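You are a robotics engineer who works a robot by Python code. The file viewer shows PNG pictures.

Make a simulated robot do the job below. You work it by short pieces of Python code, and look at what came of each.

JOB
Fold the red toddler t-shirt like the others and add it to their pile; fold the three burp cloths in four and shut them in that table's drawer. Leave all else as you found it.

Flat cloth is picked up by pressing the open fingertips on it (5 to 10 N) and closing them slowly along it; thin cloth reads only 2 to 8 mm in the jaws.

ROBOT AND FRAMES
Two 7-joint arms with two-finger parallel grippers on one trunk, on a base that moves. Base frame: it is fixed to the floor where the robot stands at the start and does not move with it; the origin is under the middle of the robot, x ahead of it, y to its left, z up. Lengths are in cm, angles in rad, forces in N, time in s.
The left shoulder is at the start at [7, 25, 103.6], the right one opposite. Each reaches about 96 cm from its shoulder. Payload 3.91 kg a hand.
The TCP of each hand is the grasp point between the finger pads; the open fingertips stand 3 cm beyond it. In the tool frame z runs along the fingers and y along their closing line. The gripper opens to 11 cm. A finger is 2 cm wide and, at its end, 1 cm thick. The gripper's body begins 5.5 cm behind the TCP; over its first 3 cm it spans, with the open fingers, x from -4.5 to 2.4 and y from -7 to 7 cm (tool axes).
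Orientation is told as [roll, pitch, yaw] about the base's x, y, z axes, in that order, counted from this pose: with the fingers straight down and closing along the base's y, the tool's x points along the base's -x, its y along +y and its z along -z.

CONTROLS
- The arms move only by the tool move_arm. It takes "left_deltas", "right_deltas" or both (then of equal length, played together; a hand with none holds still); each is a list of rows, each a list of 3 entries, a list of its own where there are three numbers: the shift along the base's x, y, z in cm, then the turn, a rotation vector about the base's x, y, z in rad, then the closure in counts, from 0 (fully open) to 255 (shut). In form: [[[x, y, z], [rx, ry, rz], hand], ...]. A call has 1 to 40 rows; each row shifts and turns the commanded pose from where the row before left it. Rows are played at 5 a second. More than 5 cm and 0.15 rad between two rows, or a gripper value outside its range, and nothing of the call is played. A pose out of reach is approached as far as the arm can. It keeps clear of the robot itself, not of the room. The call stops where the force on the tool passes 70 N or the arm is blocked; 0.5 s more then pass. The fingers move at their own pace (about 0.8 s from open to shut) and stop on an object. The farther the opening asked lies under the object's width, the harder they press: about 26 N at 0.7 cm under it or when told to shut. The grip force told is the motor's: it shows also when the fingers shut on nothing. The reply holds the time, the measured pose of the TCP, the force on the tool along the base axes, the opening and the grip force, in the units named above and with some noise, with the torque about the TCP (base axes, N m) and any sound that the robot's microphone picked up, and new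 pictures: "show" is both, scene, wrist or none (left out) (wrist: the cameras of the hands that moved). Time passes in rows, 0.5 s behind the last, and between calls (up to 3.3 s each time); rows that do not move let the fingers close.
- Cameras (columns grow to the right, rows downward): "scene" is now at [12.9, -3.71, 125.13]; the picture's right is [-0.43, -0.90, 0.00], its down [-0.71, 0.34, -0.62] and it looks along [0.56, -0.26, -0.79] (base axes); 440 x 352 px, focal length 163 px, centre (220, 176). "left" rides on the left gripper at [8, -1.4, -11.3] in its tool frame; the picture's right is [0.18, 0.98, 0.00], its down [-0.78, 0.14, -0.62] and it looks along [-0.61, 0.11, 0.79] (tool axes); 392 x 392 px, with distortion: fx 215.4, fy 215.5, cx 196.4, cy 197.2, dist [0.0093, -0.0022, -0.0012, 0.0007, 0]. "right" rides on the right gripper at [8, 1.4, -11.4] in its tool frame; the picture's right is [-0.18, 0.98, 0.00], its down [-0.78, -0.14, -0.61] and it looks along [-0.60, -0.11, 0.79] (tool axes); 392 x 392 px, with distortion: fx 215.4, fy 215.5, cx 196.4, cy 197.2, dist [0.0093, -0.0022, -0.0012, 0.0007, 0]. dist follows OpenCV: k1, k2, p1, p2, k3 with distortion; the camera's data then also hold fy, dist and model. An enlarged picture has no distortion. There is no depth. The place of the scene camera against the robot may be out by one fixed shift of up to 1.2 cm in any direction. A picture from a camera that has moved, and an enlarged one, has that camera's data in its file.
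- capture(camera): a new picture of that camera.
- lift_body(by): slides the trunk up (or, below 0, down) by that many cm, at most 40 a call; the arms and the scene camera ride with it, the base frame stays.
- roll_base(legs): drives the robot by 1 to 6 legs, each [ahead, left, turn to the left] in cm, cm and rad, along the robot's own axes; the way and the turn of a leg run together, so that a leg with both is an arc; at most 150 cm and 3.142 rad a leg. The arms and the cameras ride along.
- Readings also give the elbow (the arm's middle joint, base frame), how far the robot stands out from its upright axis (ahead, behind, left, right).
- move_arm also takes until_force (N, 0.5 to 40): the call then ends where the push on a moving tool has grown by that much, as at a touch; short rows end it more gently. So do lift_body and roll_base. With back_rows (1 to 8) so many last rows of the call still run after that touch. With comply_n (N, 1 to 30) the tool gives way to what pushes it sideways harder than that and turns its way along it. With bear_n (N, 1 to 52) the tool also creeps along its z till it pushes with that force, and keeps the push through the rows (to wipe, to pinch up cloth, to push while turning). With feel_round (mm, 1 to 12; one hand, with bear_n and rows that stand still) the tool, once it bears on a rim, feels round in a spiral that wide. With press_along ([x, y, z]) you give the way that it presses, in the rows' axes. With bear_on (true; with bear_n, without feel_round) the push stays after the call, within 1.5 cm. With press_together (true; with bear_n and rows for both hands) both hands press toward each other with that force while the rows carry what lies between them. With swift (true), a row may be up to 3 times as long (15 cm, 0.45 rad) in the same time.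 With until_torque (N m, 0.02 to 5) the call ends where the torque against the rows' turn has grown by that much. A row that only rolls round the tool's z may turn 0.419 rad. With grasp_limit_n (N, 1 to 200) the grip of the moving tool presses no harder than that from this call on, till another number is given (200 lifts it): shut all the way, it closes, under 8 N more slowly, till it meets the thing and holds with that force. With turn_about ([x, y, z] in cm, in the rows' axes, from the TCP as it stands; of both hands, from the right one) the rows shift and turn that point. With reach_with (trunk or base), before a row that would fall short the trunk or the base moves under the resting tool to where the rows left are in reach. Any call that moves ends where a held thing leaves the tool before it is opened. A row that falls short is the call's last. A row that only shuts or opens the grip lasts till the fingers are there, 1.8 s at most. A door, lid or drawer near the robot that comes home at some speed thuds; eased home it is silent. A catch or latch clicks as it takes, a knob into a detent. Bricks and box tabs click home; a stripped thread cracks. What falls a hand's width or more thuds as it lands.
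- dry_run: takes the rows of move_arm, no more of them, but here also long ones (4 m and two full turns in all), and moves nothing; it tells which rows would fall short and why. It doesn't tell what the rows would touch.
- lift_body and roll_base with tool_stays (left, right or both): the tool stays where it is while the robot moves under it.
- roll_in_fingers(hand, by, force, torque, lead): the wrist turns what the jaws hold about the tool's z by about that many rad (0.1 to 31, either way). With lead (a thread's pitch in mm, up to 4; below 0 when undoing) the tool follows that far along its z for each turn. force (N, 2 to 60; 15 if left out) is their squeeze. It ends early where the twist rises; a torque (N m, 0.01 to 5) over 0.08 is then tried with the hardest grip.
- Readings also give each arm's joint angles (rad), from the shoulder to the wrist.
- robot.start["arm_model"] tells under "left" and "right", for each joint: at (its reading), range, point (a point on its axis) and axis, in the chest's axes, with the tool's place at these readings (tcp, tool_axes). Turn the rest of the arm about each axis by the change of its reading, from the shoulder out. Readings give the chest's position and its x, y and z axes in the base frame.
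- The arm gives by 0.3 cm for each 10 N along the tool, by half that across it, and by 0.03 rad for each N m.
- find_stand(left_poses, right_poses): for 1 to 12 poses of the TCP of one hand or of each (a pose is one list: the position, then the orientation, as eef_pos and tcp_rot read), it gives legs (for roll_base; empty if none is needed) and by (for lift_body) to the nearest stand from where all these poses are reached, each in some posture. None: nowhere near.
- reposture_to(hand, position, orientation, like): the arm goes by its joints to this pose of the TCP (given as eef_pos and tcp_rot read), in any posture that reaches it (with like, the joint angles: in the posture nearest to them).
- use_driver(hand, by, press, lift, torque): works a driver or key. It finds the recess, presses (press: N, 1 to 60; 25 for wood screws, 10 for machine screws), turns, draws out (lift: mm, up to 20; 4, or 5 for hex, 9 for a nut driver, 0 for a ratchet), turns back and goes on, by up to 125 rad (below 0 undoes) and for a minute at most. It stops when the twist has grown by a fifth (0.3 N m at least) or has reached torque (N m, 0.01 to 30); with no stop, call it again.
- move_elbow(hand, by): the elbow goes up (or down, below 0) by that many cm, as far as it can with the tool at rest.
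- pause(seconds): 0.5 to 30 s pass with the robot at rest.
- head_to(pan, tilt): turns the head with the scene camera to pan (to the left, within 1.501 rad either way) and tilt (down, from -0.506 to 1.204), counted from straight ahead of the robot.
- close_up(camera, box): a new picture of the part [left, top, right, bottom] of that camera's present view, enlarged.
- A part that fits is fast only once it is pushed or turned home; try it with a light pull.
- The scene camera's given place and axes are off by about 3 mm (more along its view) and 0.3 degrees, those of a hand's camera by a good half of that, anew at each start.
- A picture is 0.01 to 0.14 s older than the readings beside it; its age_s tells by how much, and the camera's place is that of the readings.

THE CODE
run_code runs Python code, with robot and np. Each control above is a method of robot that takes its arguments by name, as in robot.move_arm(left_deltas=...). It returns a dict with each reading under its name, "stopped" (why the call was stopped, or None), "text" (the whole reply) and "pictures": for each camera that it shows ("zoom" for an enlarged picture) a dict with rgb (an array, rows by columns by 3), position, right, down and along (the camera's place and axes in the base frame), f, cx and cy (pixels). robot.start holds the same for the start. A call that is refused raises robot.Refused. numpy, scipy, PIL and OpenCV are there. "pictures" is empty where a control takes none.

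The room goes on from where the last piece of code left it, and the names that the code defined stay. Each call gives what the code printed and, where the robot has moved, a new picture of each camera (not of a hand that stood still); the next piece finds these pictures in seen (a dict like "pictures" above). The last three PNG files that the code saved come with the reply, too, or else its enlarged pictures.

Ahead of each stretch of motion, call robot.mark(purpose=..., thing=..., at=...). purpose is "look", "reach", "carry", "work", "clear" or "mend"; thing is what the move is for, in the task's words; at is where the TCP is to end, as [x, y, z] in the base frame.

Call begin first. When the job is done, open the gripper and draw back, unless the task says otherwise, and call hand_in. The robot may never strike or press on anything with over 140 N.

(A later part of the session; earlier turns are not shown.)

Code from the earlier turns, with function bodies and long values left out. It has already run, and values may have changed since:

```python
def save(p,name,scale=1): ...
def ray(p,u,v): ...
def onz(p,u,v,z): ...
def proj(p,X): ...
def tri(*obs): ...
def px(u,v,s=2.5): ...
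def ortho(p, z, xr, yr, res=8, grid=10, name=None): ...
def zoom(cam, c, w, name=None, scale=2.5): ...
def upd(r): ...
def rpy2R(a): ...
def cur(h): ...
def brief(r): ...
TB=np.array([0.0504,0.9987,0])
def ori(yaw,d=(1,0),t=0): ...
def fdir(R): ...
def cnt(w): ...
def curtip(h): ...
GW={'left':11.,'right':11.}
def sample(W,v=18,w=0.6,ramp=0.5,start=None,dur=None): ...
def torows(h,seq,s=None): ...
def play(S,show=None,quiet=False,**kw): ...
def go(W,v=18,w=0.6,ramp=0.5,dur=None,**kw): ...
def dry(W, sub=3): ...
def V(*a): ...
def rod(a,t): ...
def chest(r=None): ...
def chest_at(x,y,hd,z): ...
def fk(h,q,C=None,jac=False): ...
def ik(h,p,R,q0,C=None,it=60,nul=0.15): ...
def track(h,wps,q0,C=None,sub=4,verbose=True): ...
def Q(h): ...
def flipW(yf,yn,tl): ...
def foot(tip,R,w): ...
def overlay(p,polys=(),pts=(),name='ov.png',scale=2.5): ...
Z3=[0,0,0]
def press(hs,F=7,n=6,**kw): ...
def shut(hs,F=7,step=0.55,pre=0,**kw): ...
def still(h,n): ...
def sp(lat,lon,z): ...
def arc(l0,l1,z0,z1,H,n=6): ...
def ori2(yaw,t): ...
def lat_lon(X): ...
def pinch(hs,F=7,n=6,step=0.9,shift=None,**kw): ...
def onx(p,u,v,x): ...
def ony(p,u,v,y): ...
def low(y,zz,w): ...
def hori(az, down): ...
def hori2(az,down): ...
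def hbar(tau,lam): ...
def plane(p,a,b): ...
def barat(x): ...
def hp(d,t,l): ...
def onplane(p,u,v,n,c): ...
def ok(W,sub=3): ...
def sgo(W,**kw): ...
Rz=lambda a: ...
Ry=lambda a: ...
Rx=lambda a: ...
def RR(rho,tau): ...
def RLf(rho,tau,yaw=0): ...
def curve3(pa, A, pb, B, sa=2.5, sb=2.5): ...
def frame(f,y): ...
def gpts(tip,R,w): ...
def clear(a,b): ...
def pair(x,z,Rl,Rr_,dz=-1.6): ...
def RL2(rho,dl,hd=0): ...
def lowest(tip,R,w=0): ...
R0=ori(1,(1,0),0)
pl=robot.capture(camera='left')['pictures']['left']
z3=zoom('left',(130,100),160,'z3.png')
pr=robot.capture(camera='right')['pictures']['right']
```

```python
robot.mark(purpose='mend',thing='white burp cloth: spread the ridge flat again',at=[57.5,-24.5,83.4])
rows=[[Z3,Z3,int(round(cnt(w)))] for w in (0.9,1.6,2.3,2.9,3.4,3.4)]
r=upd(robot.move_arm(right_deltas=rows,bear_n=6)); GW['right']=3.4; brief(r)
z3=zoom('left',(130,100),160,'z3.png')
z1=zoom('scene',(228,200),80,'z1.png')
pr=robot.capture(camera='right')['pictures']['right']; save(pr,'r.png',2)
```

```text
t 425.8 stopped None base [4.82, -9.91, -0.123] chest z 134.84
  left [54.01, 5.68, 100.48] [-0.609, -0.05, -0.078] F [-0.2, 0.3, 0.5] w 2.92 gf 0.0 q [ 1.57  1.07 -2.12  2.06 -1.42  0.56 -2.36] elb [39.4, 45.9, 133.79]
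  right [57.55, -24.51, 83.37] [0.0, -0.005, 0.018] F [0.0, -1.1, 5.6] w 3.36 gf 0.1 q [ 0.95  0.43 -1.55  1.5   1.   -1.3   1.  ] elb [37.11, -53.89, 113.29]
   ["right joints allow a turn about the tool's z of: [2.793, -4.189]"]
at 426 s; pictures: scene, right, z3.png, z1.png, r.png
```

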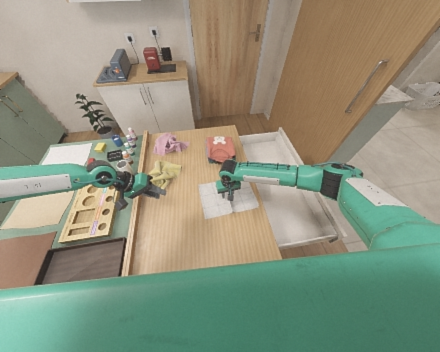

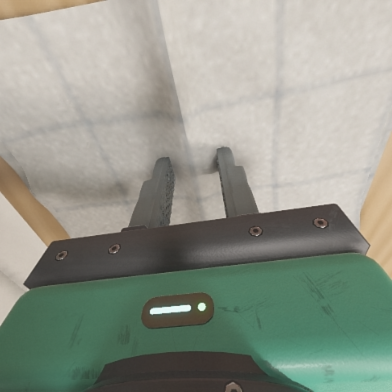

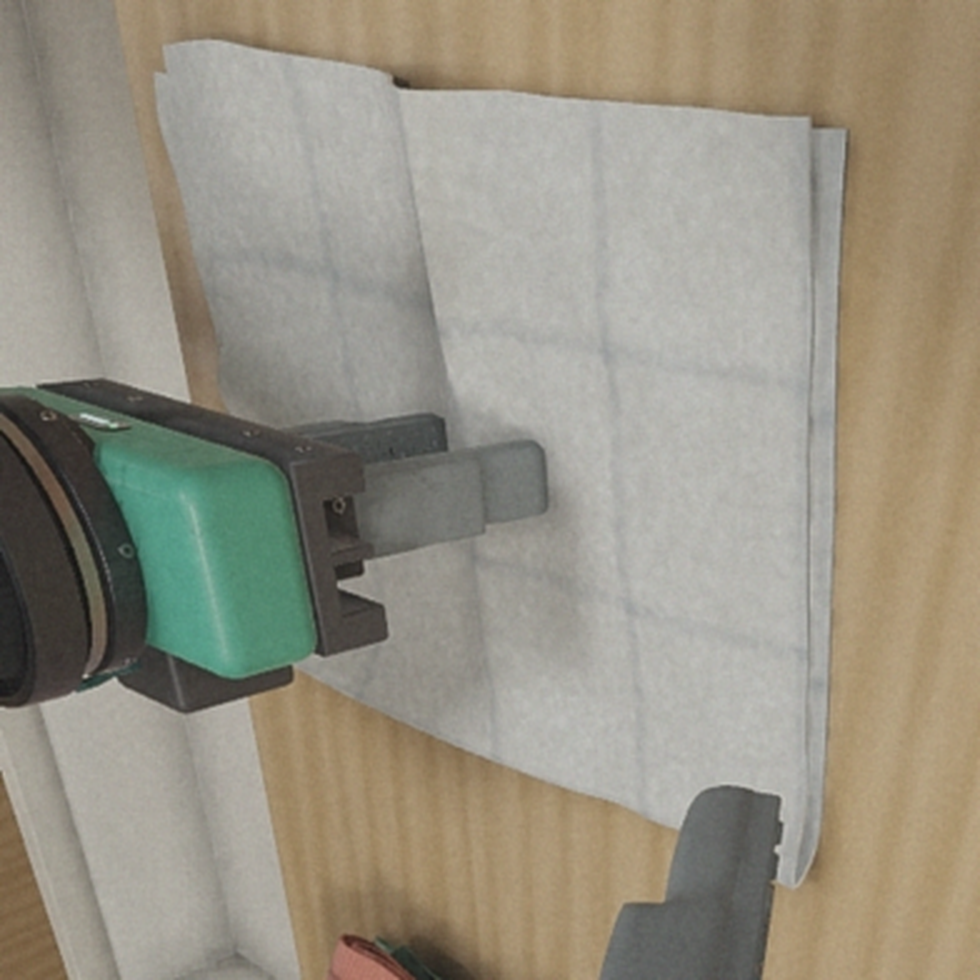

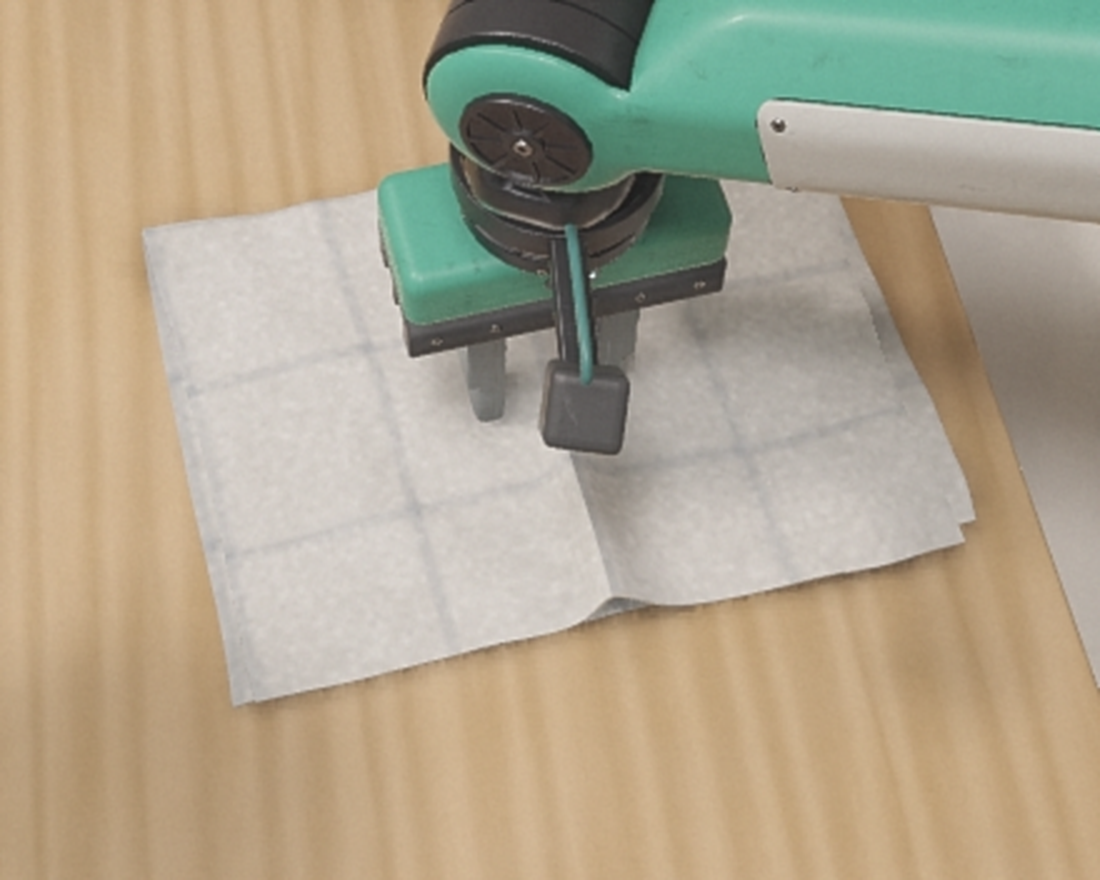

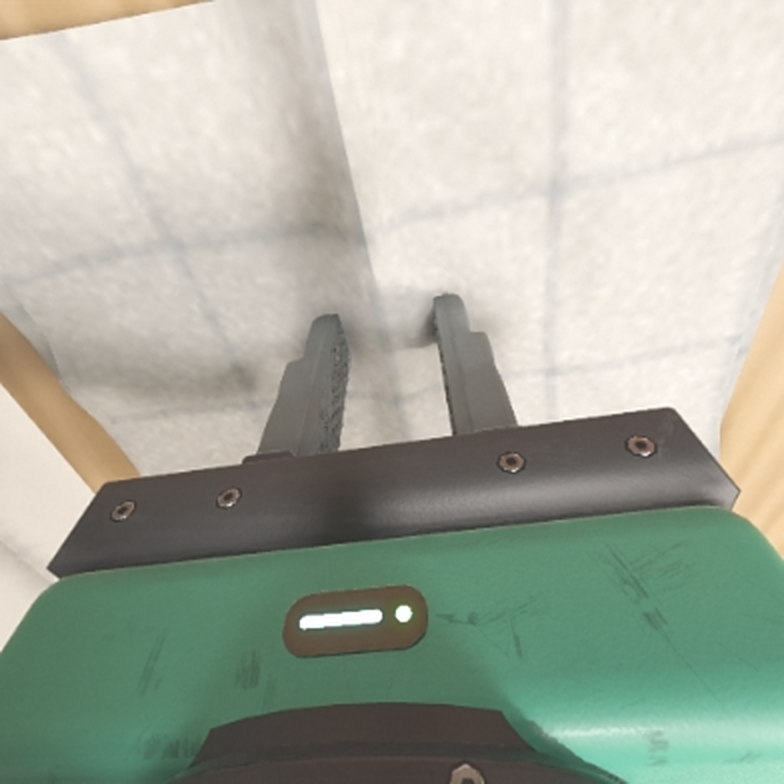

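```python
robot.mark(purpose='work',thing='slide the white burp cloth over the table edge',at=[57.4,-30.7,83.4])
ws=[4.0,4.7,5.3,5.8,6.0,6.0,6.0,6.0]; ds=[0.4,0.8,1,1,1,1,.7,.3]
rows=[[(-d*TB).tolist(),Z3,int(round(cnt(w)))] for w,d in zip(ws,ds)]
r=upd(robot.move_arm(right_deltas=rows,bear_n=5.5)); GW['right']=6.0; brief(r)
z1=zoom('scene',(240,195),90,'z1.png')
ortho(z1,80.4,(40,75),(-55,-10),res=20,grid=5,name='o.png')
pr=robot.capture(camera='right')['pictures']['right']; save(pr,'r.png',2)
```

```text
t 427.9 stopped None base [4.82, -9.91, -0.123] chest z 134.84
  left [54.01, 5.7, 100.48] [-0.611, -0.051, -0.079] F [0.1, 0.6, 0.6] w 2.92 gf 0.0 q [ 1.57  1.07 -2.12  2.06 -1.42  0.56 -2.37] elb [39.4, 45.9, 133.79]
  right [57.28, -30.6, 83.35] [0.005, -0.002, 0.019] F [-0.4, 2.2, 5.6] w 6.0 gf 0.2 q [ 0.94  0.56 -1.53  1.54  1.03 -1.27  0.92] elb [34.68, -57.99, 114.3]
   ["right joints allow a turn about the tool's z of: [2.967, -4.014]"]
at 428 s; pictures: scene, right, z1.png, o.png, r.png
```

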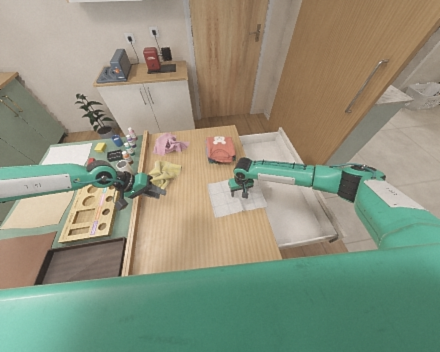

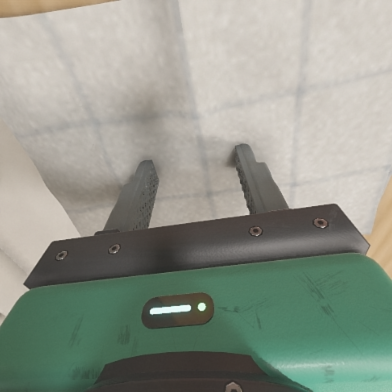

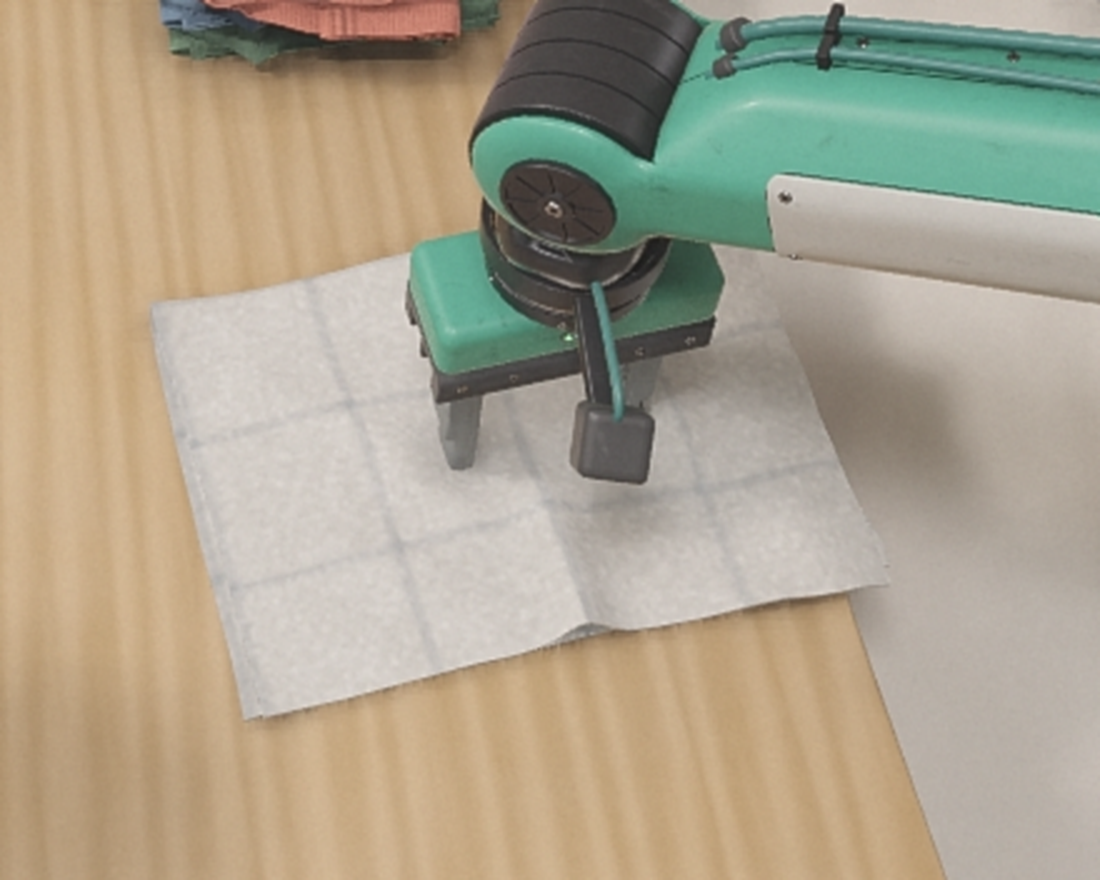

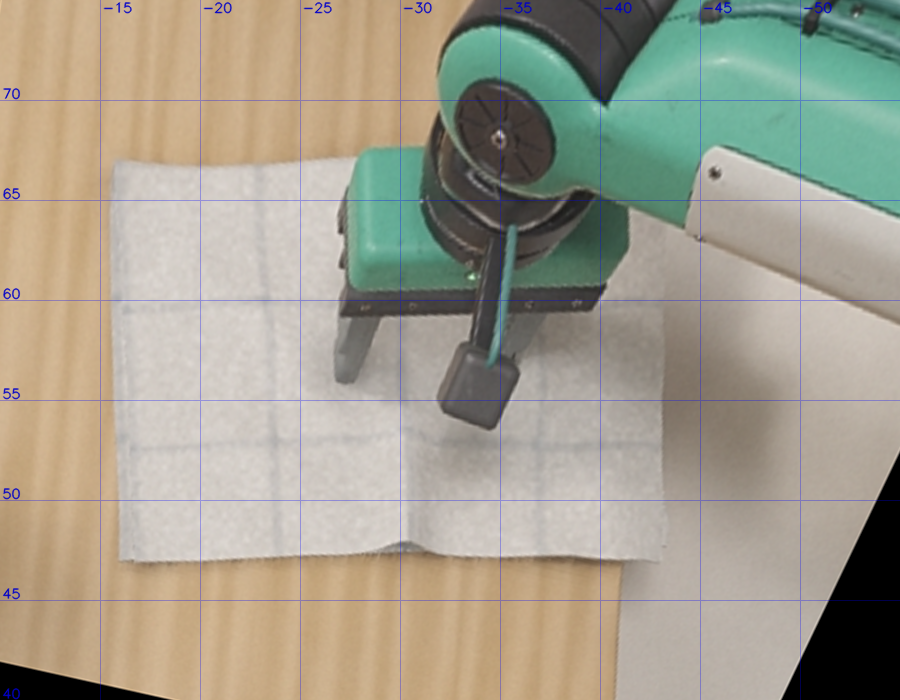

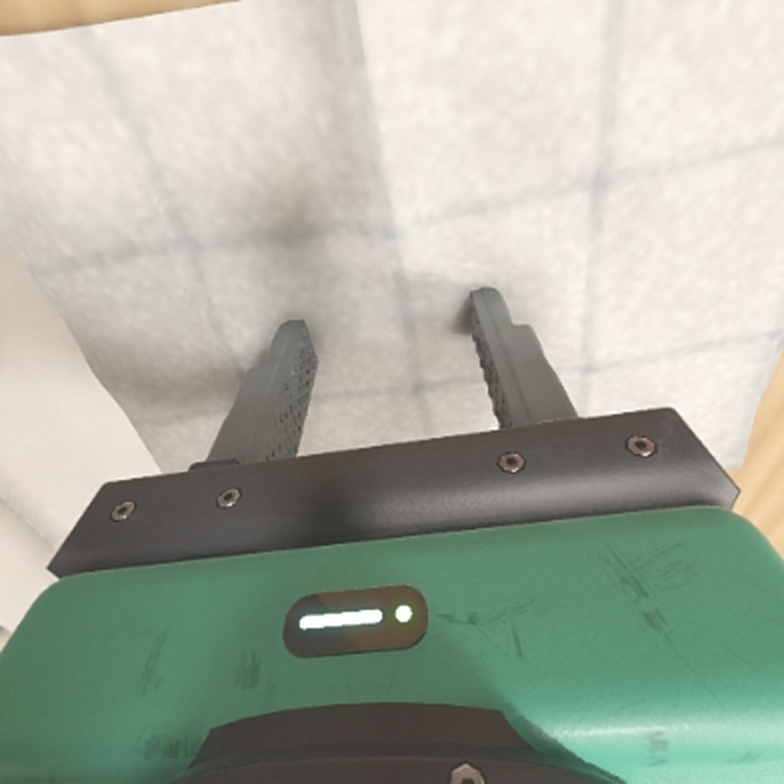

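```python
rows=[[(-d*TB).tolist(),Z3,int(round(cnt(6)))] for d in (0.6,0.8,0.5)]
r=upd(robot.move_arm(right_deltas=rows,bear_n=5.5)); brief(r)
z1=zoom('scene',(240,195),90,'z1.png')
ortho(z1,80.4,(40,75),(-55,-10),res=20,grid=5,name='o.png')
RE=ori(-2,TB,62)
def plan_drawer(xe,yc=-59,s=1,zf=66):
    # s=+1: fold on the far side
    return [(V(xe-1*s,yc,zf+27.5),ori(87,(1,0),12),0),(V(xe+7*s,yc,zf+21),ori(87,(1,0),12),0),(V(xe+16*s,yc,zf+14),ori(87,(1,0),25 if s>0 else 0),0),(V(xe+9*s,yc,zf+9),ori(87,(s,0),30),0),(V(xe+2.3*s,yc,zf+2.3),ori(87,(s,0),38),0)]
for hd,z in [(-0.123,120),(-0.123,114),(0.1,116)]:
    C=chest_at(4.82,-9.91,hd,z)
    print(hd,z)
    track('right',[(V(57,-36,90),ori(0,TB,10)),(V(57.4,-50,84),RE),(V(57.4,-42.5,80),RE),(V(60,-48,98),ori(20,TB,20))]+plan_drawer(68),Q('right'),C)
```

```text
t 429.1 stopped None base [4.82, -9.9, -0.123] chest z 134.84
  left [54.0, 5.69, 100.49] [-0.611, -0.052, -0.078] F [-0.1, 0.6, 0.5] w 2.92 gf 0.0 q [ 1.57  1.07 -2.12  2.06 -1.42  0.56 -2.37] elb [39.4, 45.9, 133.79]
  right [57.16, -32.53, 83.4] [0.003, -0.002, 0.021] F [-0.7, 2.4, 5.9] w 6.0 gf 0.1 q [ 0.94  0.59 -1.52  1.55  1.04 -1.26  0.89] elb [33.89, -59.22, 114.69]
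   ["right joints allow a turn about the tool's z of: [2.967, -4.014]"]
-0.123 120
right [ 57. -36.  90.] q [ 1.3   0.84 -1.44  1.87  1.48 -1.41  0.88] err 0.0 0.00 elbow [ 32. -67. 113.]
right [ 57.4 -50.   84. ] q [ 0.7   0.99 -0.9   1.29  2.29 -1.37 -0.16] err 0.0 0.00 elbow [ 20. -70. 103.]
right [ 57.4 -42.5  80. ] q [ 0.5   0.81 -0.64  1.37  2.03 -1.34 -0.03] err 0.0 0.00 elbow [ 20. -65.  96.]
right [ 60. -48.  98.] q [ 1.17  0.99 -1.05  1.67  1.67 -1.58  0.16] err 0.0 0.00 elbow [ 26. -71. 112.]
right [ 67.  -59.   93.5] q [ 1.36  1.   -1.4   1.51  1.38 -1.36 -1.13] err 0.0 0.00 elbow [ 27. -71. 116.]
right [ 75. -59.  87.] q [ 1.31  0.77 -1.43  1.13  1.37 -1.26 -1.28] err 0.0 0.00 elbow [ 34. -66. 113.]
right [ 84. -59.  80.] q [ 1.19  0.57 -1.33  0.76  1.3  -0.93 -1.44] err 0.0 0.00 elbow [ 39. -59. 108.]
right [ 77. -59.  75.] q [ 1.02  0.77 -1.31  1.13  1.11 -0.78 -1.21] err 0.0 0.00 elbow [ 31. -65. 105.]
right [ 70.3 -59.   68.3] q [ 0.78  0.88 -1.25  1.3   0.8  -0.54 -0.95] err 0.0 0.00 elbow [ 24. -67. 101.]
-0.123 114
right [ 57. -36.  90.] q [ 1.44  0.86 -1.47  1.89  1.59 -1.46  0.9 ] err 0.0 0.00 elbow [ 32. -68. 111.]
right [ 57.4 -50.   84. ] q [ 0.79  1.06 -0.95  1.39  2.34 -1.36 -0.07] err 0.0 0.00 elbow [ 20. -71. 100.]
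right [ 57.4 -42.5  80. ] q [ 0.54  0.88 -0.65  1.48  2.08 -1.34  0.07] err 0.0 0.00 elbow [ 20. -67.  93.]
right [ 60. -48.  98.] q [ 1.33  1.   -1.12  1.66  1.76 -1.64  0.19] err 0.0 0.00 elbow [ 27. -71. 109.]
right [ 67.  -59.   93.5] q [ 1.53  1.01 -1.49  1.52  1.47 -1.42 -1.13] err 0.0 0.00 elbow [ 27. -71. 113.]
right [ 75. -59.  87.] q [ 1.44  0.8  -1.5   1.17  1.45 -1.32 -1.26] err 0.0 0.00 elbow [ 34. -66. 111.]
right [ 84. -59.  80.] q [ 1.29  0.62 -1.39  0.87  1.33 -1.   -1.38] err 0.0 0.00 elbow [ 38. -61. 105.]
right [ 77. -59.  75.] q [ 1.12  0.83 -1.35  1.23  1.15 -0.86 -1.17] err 0.0 0.00 elbow [ 31. -67. 102.]
right [ 70.3 -59.   68.3] q [ 0.88  0.96 -1.3   1.44  0.84 -0.62 -0.91] err 0.0 0.00 elbow [ 24. -69.  99.]
0.1 116
right [ 57. -36.  90.] q [ 1.26  1.19 -1.33  2.06  1.54 -1.43  0.95] err 0.0 0.00 elbow [ 34. -69. 112.]
right [ 57.4 -50.   84. ] q [ 0.63  1.42 -1.08  1.5   2.67 -1.19 -0.34] err 0.0 0.00 elbow [ 23. -73. 111.]
right [ 57.4 -42.5  80. ] q [ 0.1   1.15 -0.37  1.59  2.26 -1.19 -0.07] err 0.0 0.00 elbow [ 21. -70.  99.]
right [ 60. -48.  98.] q [ 0.81  1.31 -0.61  1.83  1.74 -1.63  0.21] err 0.0 0.00 elbow [ 27. -71. 109.]
right [ 67.  -59.   93.5] q [ 1.07  1.35 -1.01  1.68  1.39 -1.46 -1.11] err 0.0 0.00 elbow [ 28. -72. 112.]
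right [ 75. -59.  87.] q [ 1.15  1.15 -1.17  1.38  1.34 -1.35 -1.21] err 0.0 0.00 elbow [ 35. -68. 109.]
right [ 84. -59.  80.] q [ 1.07  0.98 -1.18  1.12  1.25 -1.   -1.29] err 0.0 0.00 elbow [ 38. -64. 106.]
right [ 77. -59.  75.] q [ 0.87  1.15 -1.18  1.4   1.12 -0.79 -1.07] err 0.0 0.00 elbow [ 32. -68. 105.]
right [ 70.3 -59.   68.3] q [ 0.6   1.24 -1.16  1.55  0.72 -0.5  -0.68] err 0.0 0.00 elbow [ 27. -70. 104.]
at 429 s; pictures: scene, right, z1.png, o.png
```

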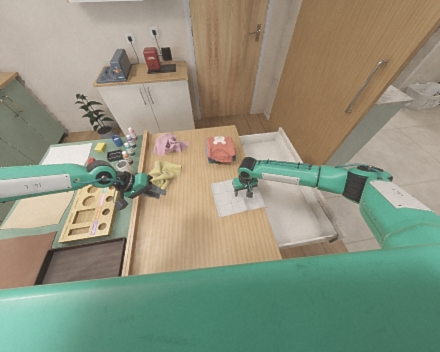

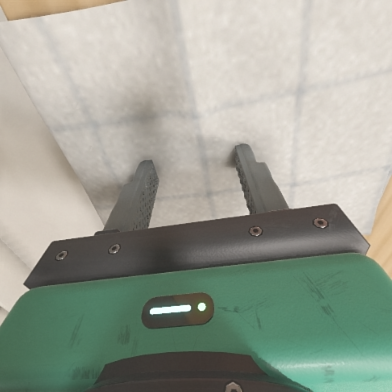

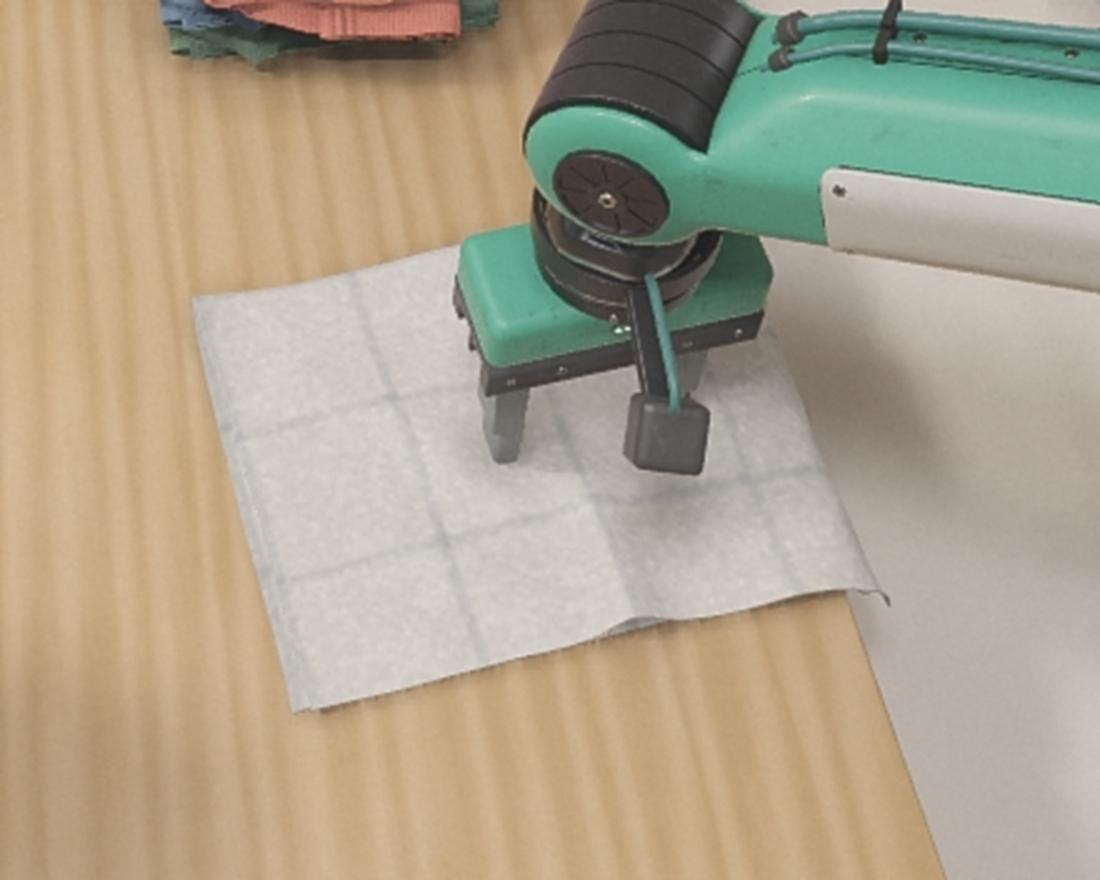

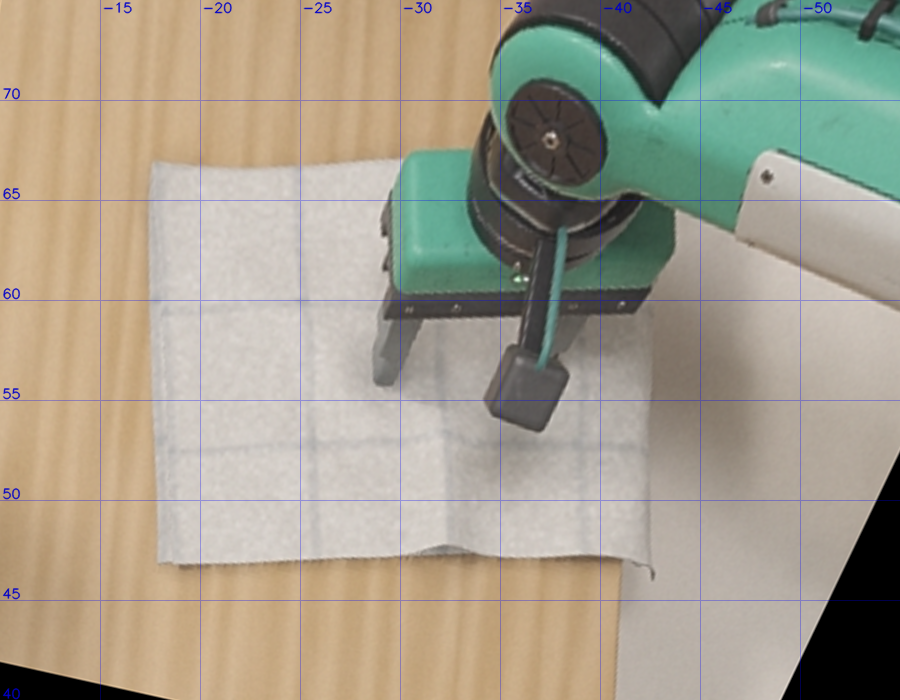

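```python
RE=ori(-2,TB,68)
robot.mark(purpose='reach',thing='overhanging side of the white burp cloth',at=[57,-52,80.5])
r=sgo({'right':[(V(57.1,-33.5,84),ori(0,TB,3),6),(V(57.1,-41,91),ori(-1,TB,35),5.5),(V(57.1,-49.5,93.5),RE,5)]},v=18,w=0.7,quiet=True)
r=upd(robot.lift_body(by=-14,tool_stays='left')); brief(r)
pr=robot.capture(camera='right')['pictures']['right']; save(pr,'r.png',2)
z4=zoom('right',(196,130),200,'z4.png')
z1=zoom('scene',(265,165),110,'z1.png')
```

```text
t 435.8 stopped None base [4.82, -9.91, -0.123] chest z 120.84
  left [53.97, 5.56, 100.5] [-0.609, -0.052, -0.078] F [-0.1, 0.6, 0.7] w 2.92 gf 0.0 q [ 1.82  1.17 -2.    2.18 -1.26  0.82 -2.29] elb [36.0, 48.12, 124.3]
  right [56.92, -52.42, 80.37] [1.185, -0.011, -0.045] F [0.9, 0.6, -2.4] w 5.01 gf 0.0 q [ 0.66  0.93 -0.97  1.14  2.4  -1.39 -0.34] elb [21.4, -68.11, 101.6]
at 436 s; pictures: scene, right, r.png, z4.png, z1.png
```

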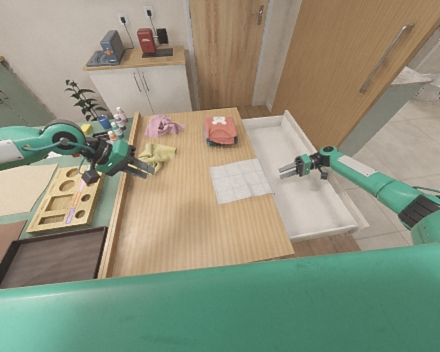

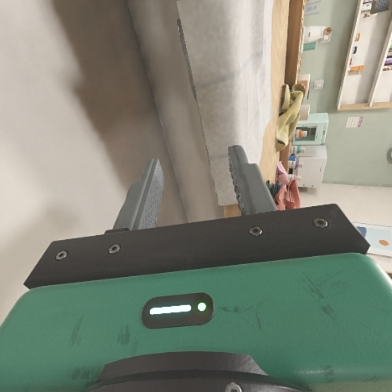

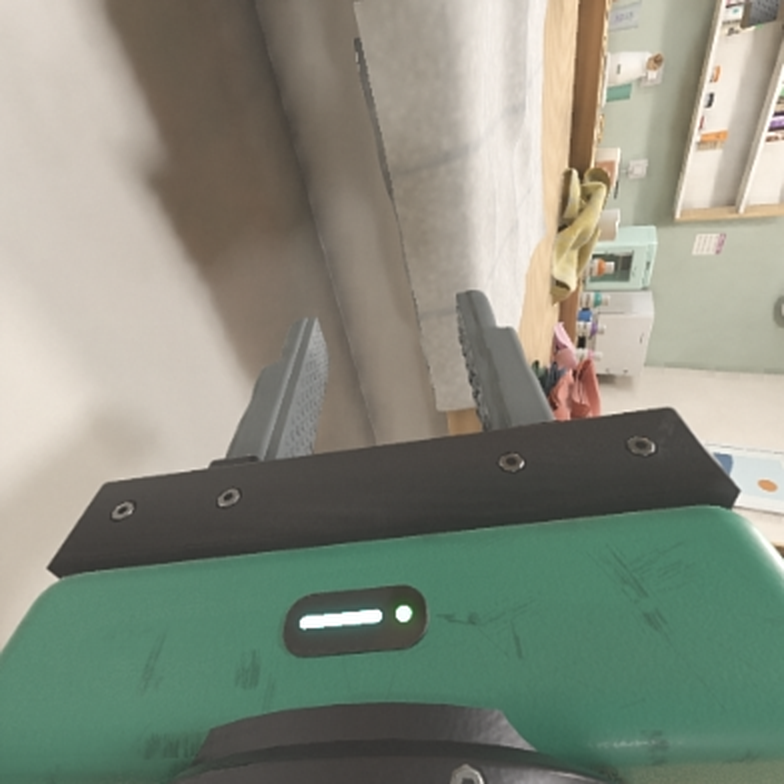

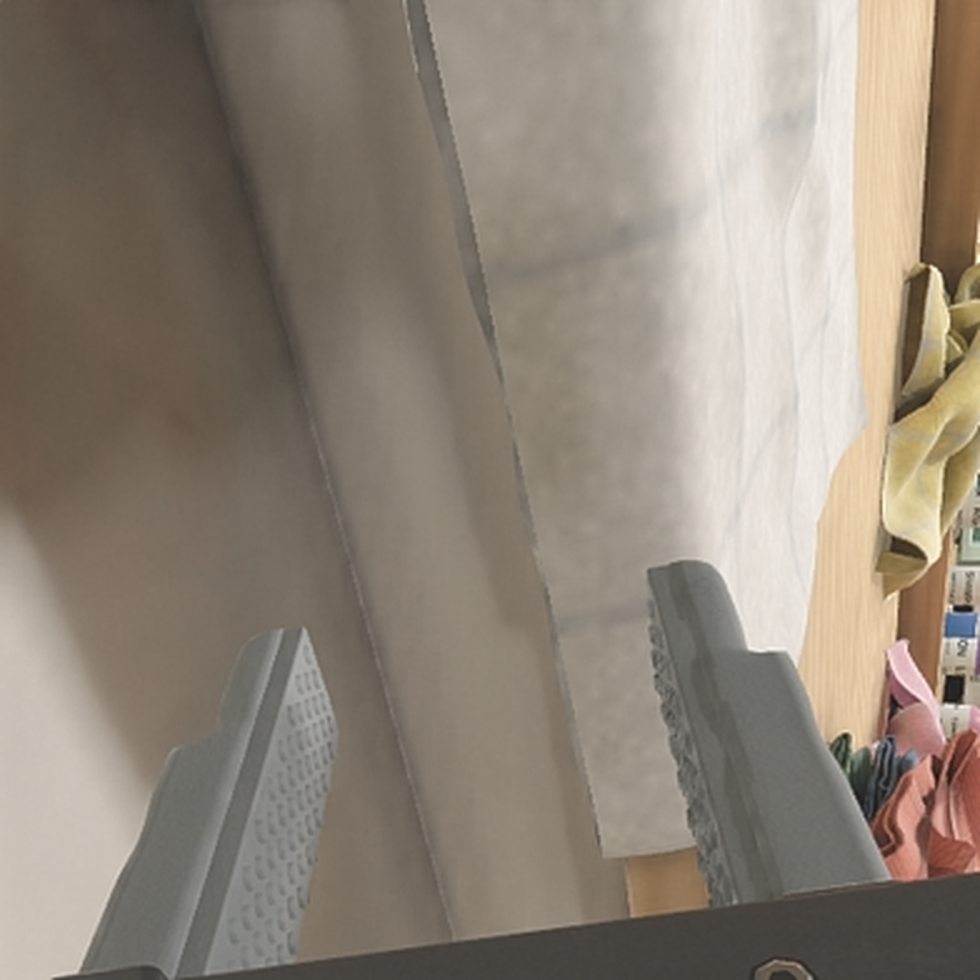

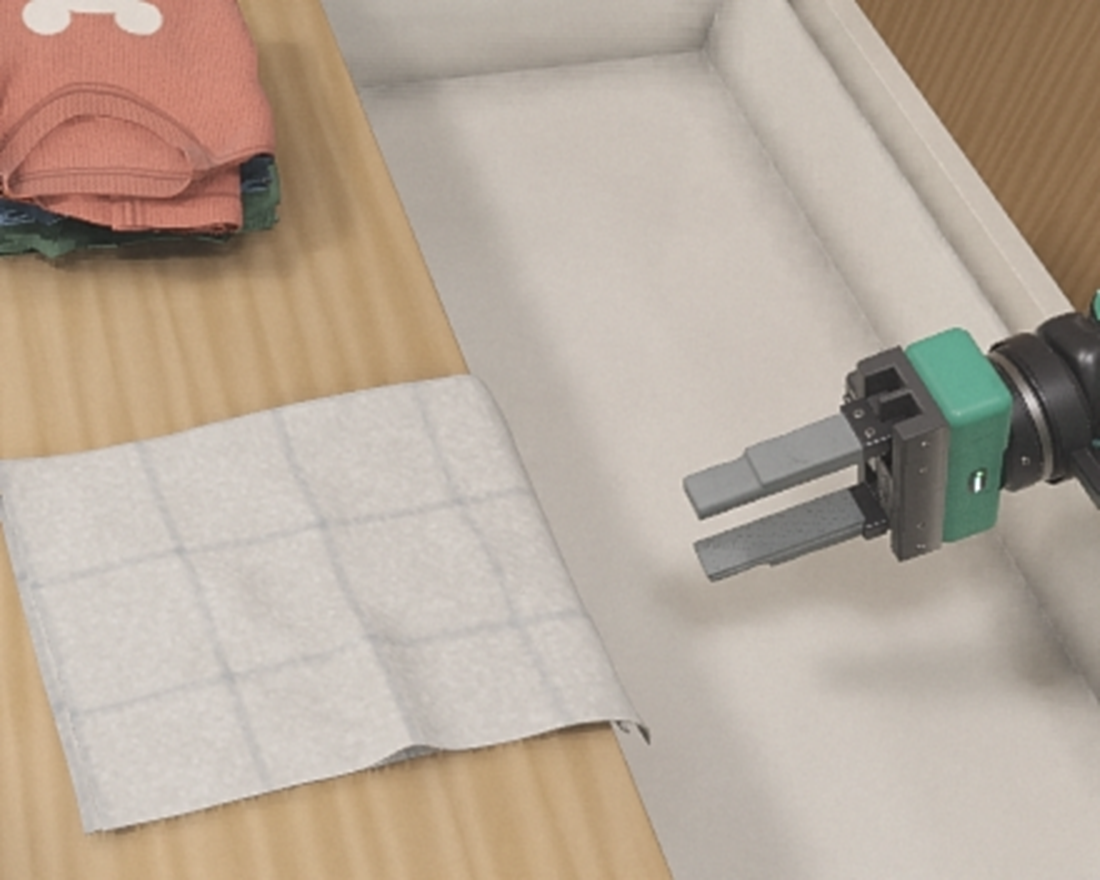

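```python
print('top ply near corner',tri((z1,*px(650,744)),(pr,*px(354,2,2))))
print('low ply near corner',tri((z1,*px(626,732)),(pr,*px(354,40,2))))
for y in (-42.2,-42.8,-43.4,-44): print(y,[ony(z4,*px(*uv),y).round(1) for uv in [(478,282),(500,380),(530,520),(555,625),(603,857)]])
print('table underside',[ony(z4,*px(*uv),-42.4).round(1) for uv in [(626,865),(630,915)]], 'top',ony(pr,*px(480,430,2),-42.6))
z5=zoom('scene',(274,189),22,'z5.png')
```

```text
top ply near corner (array([ 47.48, -43.89,  77.25]), [0.26, 0.26])
low ply near corner (array([ 48.49, -43.34,  76.73]), [0.22, 0.22])
-42.2 [array([ 53.7, -42.2,  76.6]), array([ 55.5, -42.2,  76.7]), array([ 58.5, -42.2,  76.8]), array([ 61.2, -42.2,  77. ]), array([ 68.7, -42.2,  77.2])]
-42.8 [array([ 53.5, -42.8,  76.9]), array([ 55.3, -42.8,  77. ]), array([ 58.2, -42.8,  77.1]), array([ 60.8, -42.8,  77.3]), array([ 68.1, -42.8,  77.5])]
-43.4 [array([ 53.4, -43.4,  77.2]), array([ 55.1, -43.4,  77.3]), array([ 57.9, -43.4,  77.4]), array([ 60.4, -43.4,  77.5]), array([ 67.4, -43.4,  77.8])]
-44 [array([ 53.2, -44. ,  77.5]), array([ 54.9, -44. ,  77.6]), array([ 57.6, -44. ,  77.7]), array([ 60. , -44. ,  77.8]), array([ 66.8, -44. ,  78. ])]
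table underside [array([ 68.7, -42.4,  78. ]), array([ 70.7, -42.4,  77.9])] top [ 69.51 -42.6   80.16]
at 436 s; pictures: z5.png
```

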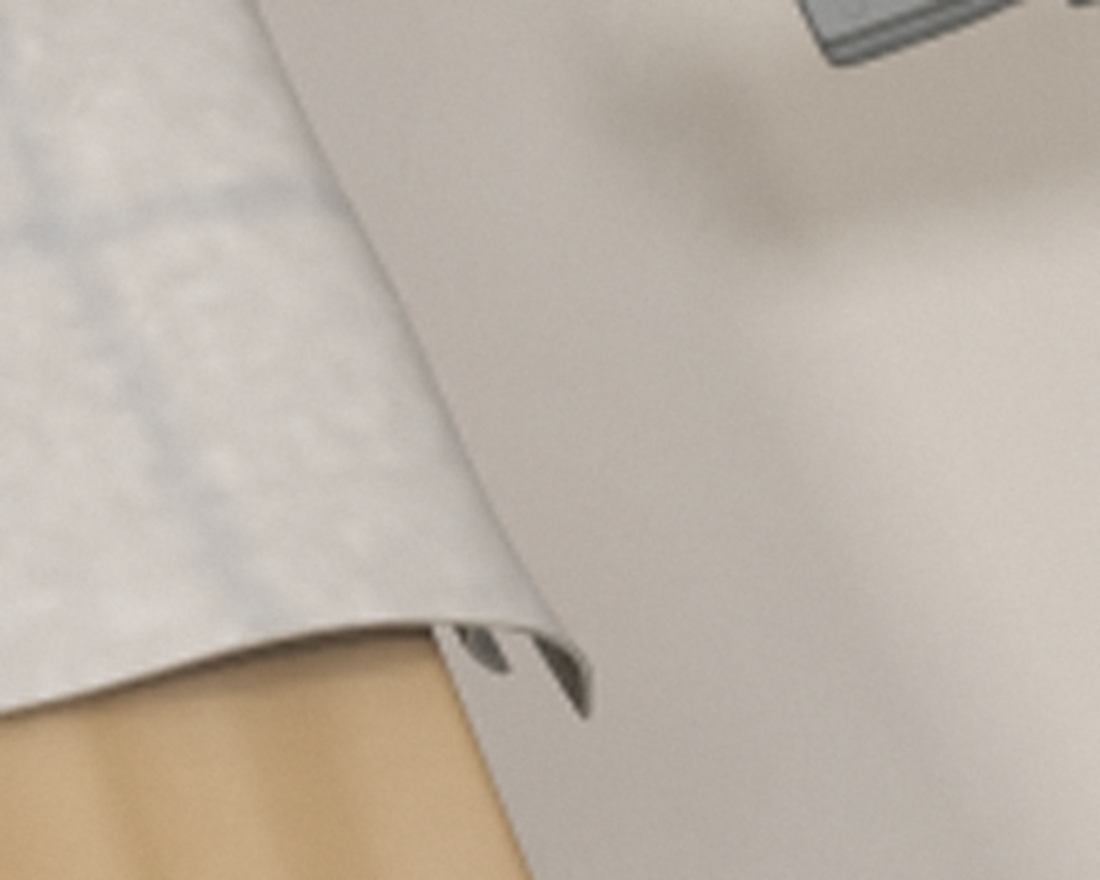

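```python
RE=ori(-2,TB,75); cE=RE.apply([0,1,0]); print(cE)
def lowf(y,z,w,x=57.1): return (V(x,y,z)+cE*w/2,RE,w)
robot.mark(purpose='reach',thing='overhanging side of the white burp cloth',at=[57,-45.8,80.8])
r=sgo({'right':[lowf(-46.5,75.9,6),lowf(-41.2,75.9,6)]},v=8,quiet=True)
z4=zoom('right',(196,150),160,'z4.png')
r=go({'right':[lowf(-41.5,76.6,5.6),lowf(-42.4,77.7,4.2),lowf(-42.9,78.9,2.4)]},dur=2.0,quiet=True)
z5=zoom('right',(196,150),160,'z5.png')
```

```text
[-0.    0.26  0.97]
at 440 s; pictures: scene, right, z4.png, z5.png
```

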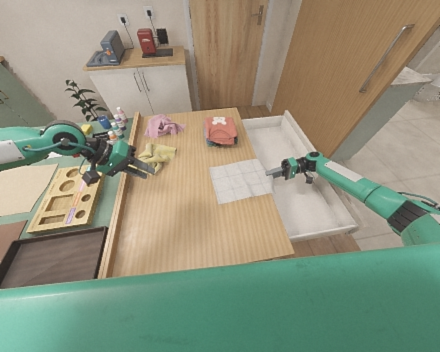

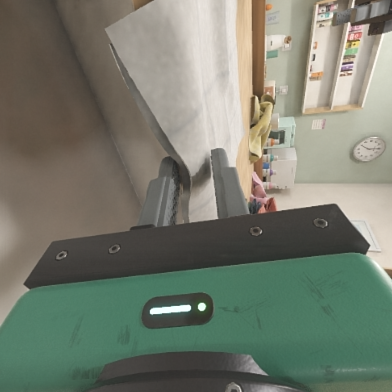

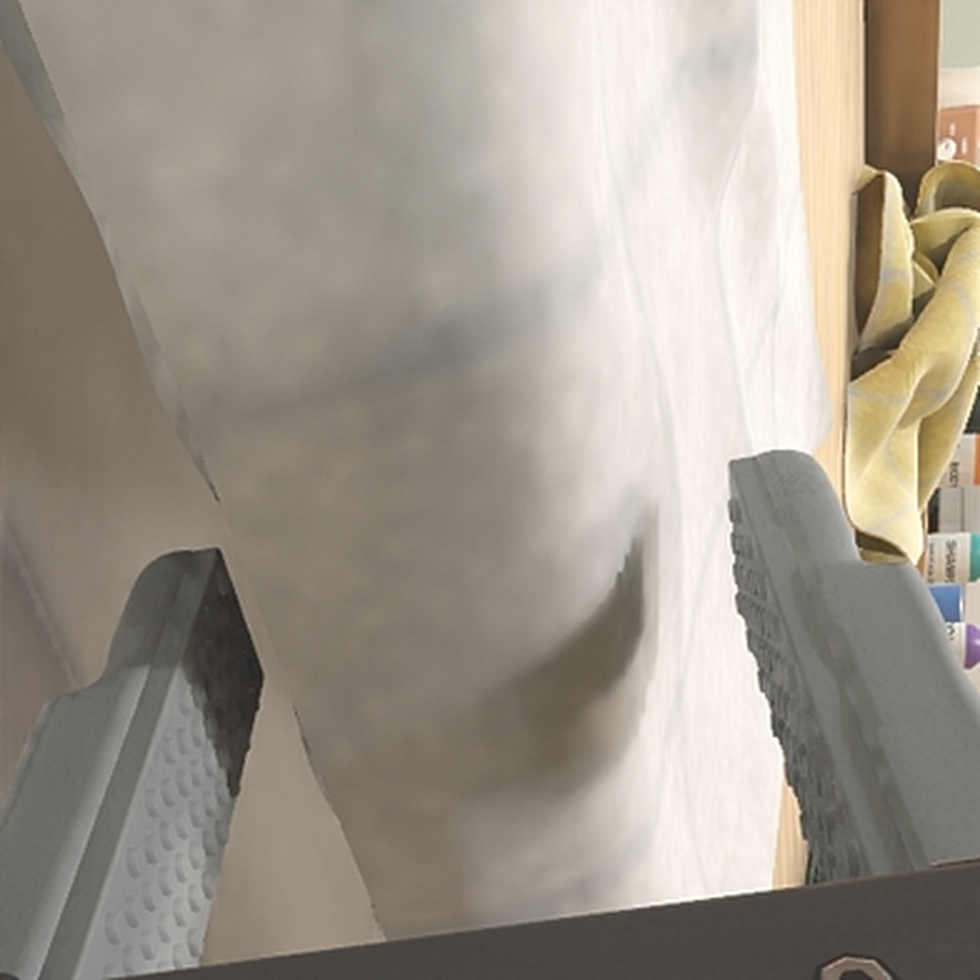

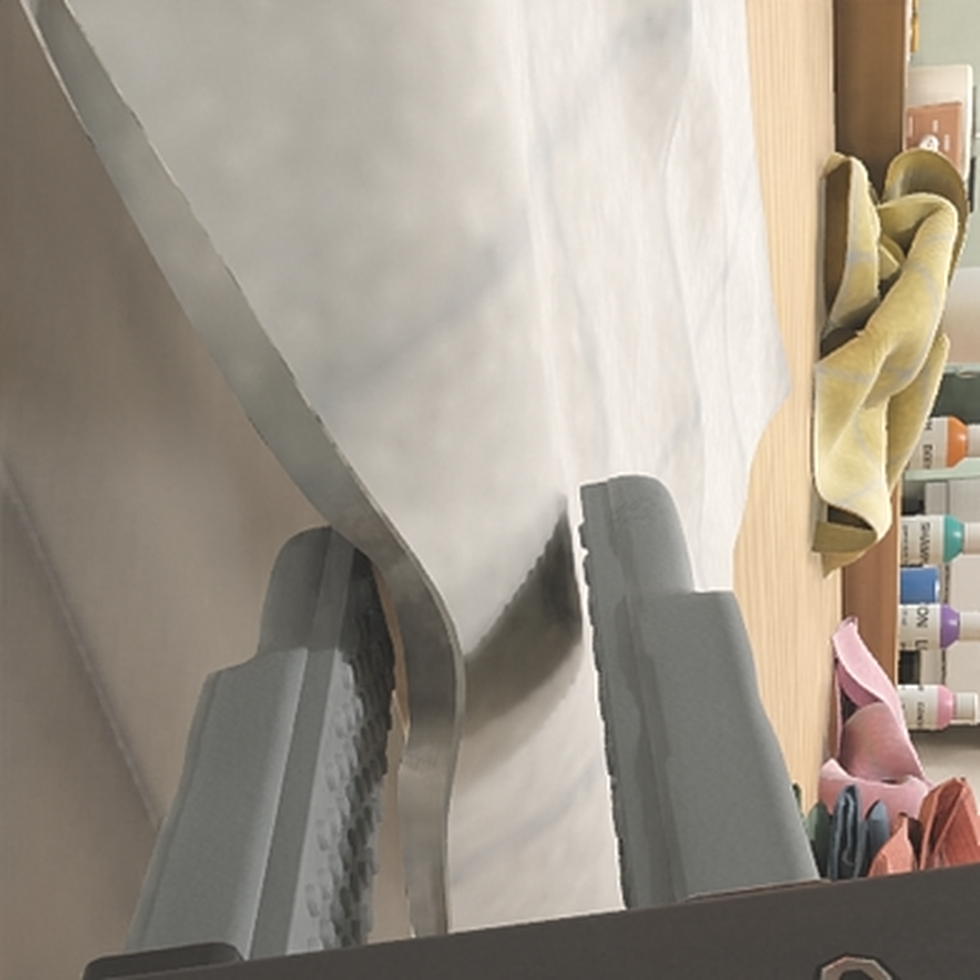

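```python
r=go({'right':[lowf(-42.8,79.7,1.0),lowf(-42.7,80.1,0)]},dur=1.0,quiet=True)
r=upd(robot.move_arm(right_deltas=[[Z3,Z3,255]])); brief(r)
W={'right':[(V(57.2,-45,87),ori(-2,TB,50),0),(V(57.5,-49,97),ori(-2,TB,22),0),(V(59,-54,103),ori(12,TB,8),0),(V(63,-58,101),ori(55,(1,0),3),0),(V(66,-59,96.5),ori(87,(1,0),3),0)]}
robot.mark(purpose='carry',thing='white burp cloth to the drawer',at=[66,-59,99.5])
r=sgo(W,v=15,w=0.6)
z1=zoom('scene',(290,160),110,'z1.png')
pr=robot.capture(camera='right')['pictures']['right']; save(pr,'r.png',2)
pl=robot.capture(camera='left')['pictures']['left']; save(pl,'l.png',2)
```

```text
t 442.4 stopped None base [4.82, -9.91, -0.123] chest z 120.91
  left [53.98, 5.57, 100.46] [-0.609, -0.052, -0.078] F [-0.1, 0.7, 0.7] w 2.92 gf 0.0 q [ 1.82  1.17 -2.    2.18 -1.26  0.82 -2.29] elb [36.09, 48.09, 124.4]
  right [56.96, -45.54, 80.88] [1.313, -0.015, -0.045] F [1.5, 0.5, -3.1] w 0.35 gf 21.3 q [ 0.6   0.87 -0.93  1.24  2.46 -1.31 -0.32] elb [21.41, -66.71, 99.39]
   ["right joints allow a turn about the tool's z of: [3.491, -2.793]"]
t 447.9 stopped None base [4.82, -9.91, -0.123] chest z 120.88
  left [53.98, 5.57, 100.46] [-0.609, -0.052, -0.078] F [-0.4, 0.6, 0.8] w 2.92 gf 0.0 q [ 1.82  1.17 -2.    2.18 -1.26  0.82 -2.29] elb [35.98, 48.1, 124.39]
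  right [65.83, -59.08, 99.52] [-0.054, -0.002, 1.522] F [-0.4, 0.5, 0.2] w 0.35 gf 20.4 q [ 1.32  0.95 -1.25  1.45  1.39 -1.62 -1.18] elb [28.99, -69.5, 115.41]
   ["right joints allow a turn about the tool's z of: [4.189, -1.745]"]
at 449 s; pictures: scene, right, z1.png, r.png, l.png
```

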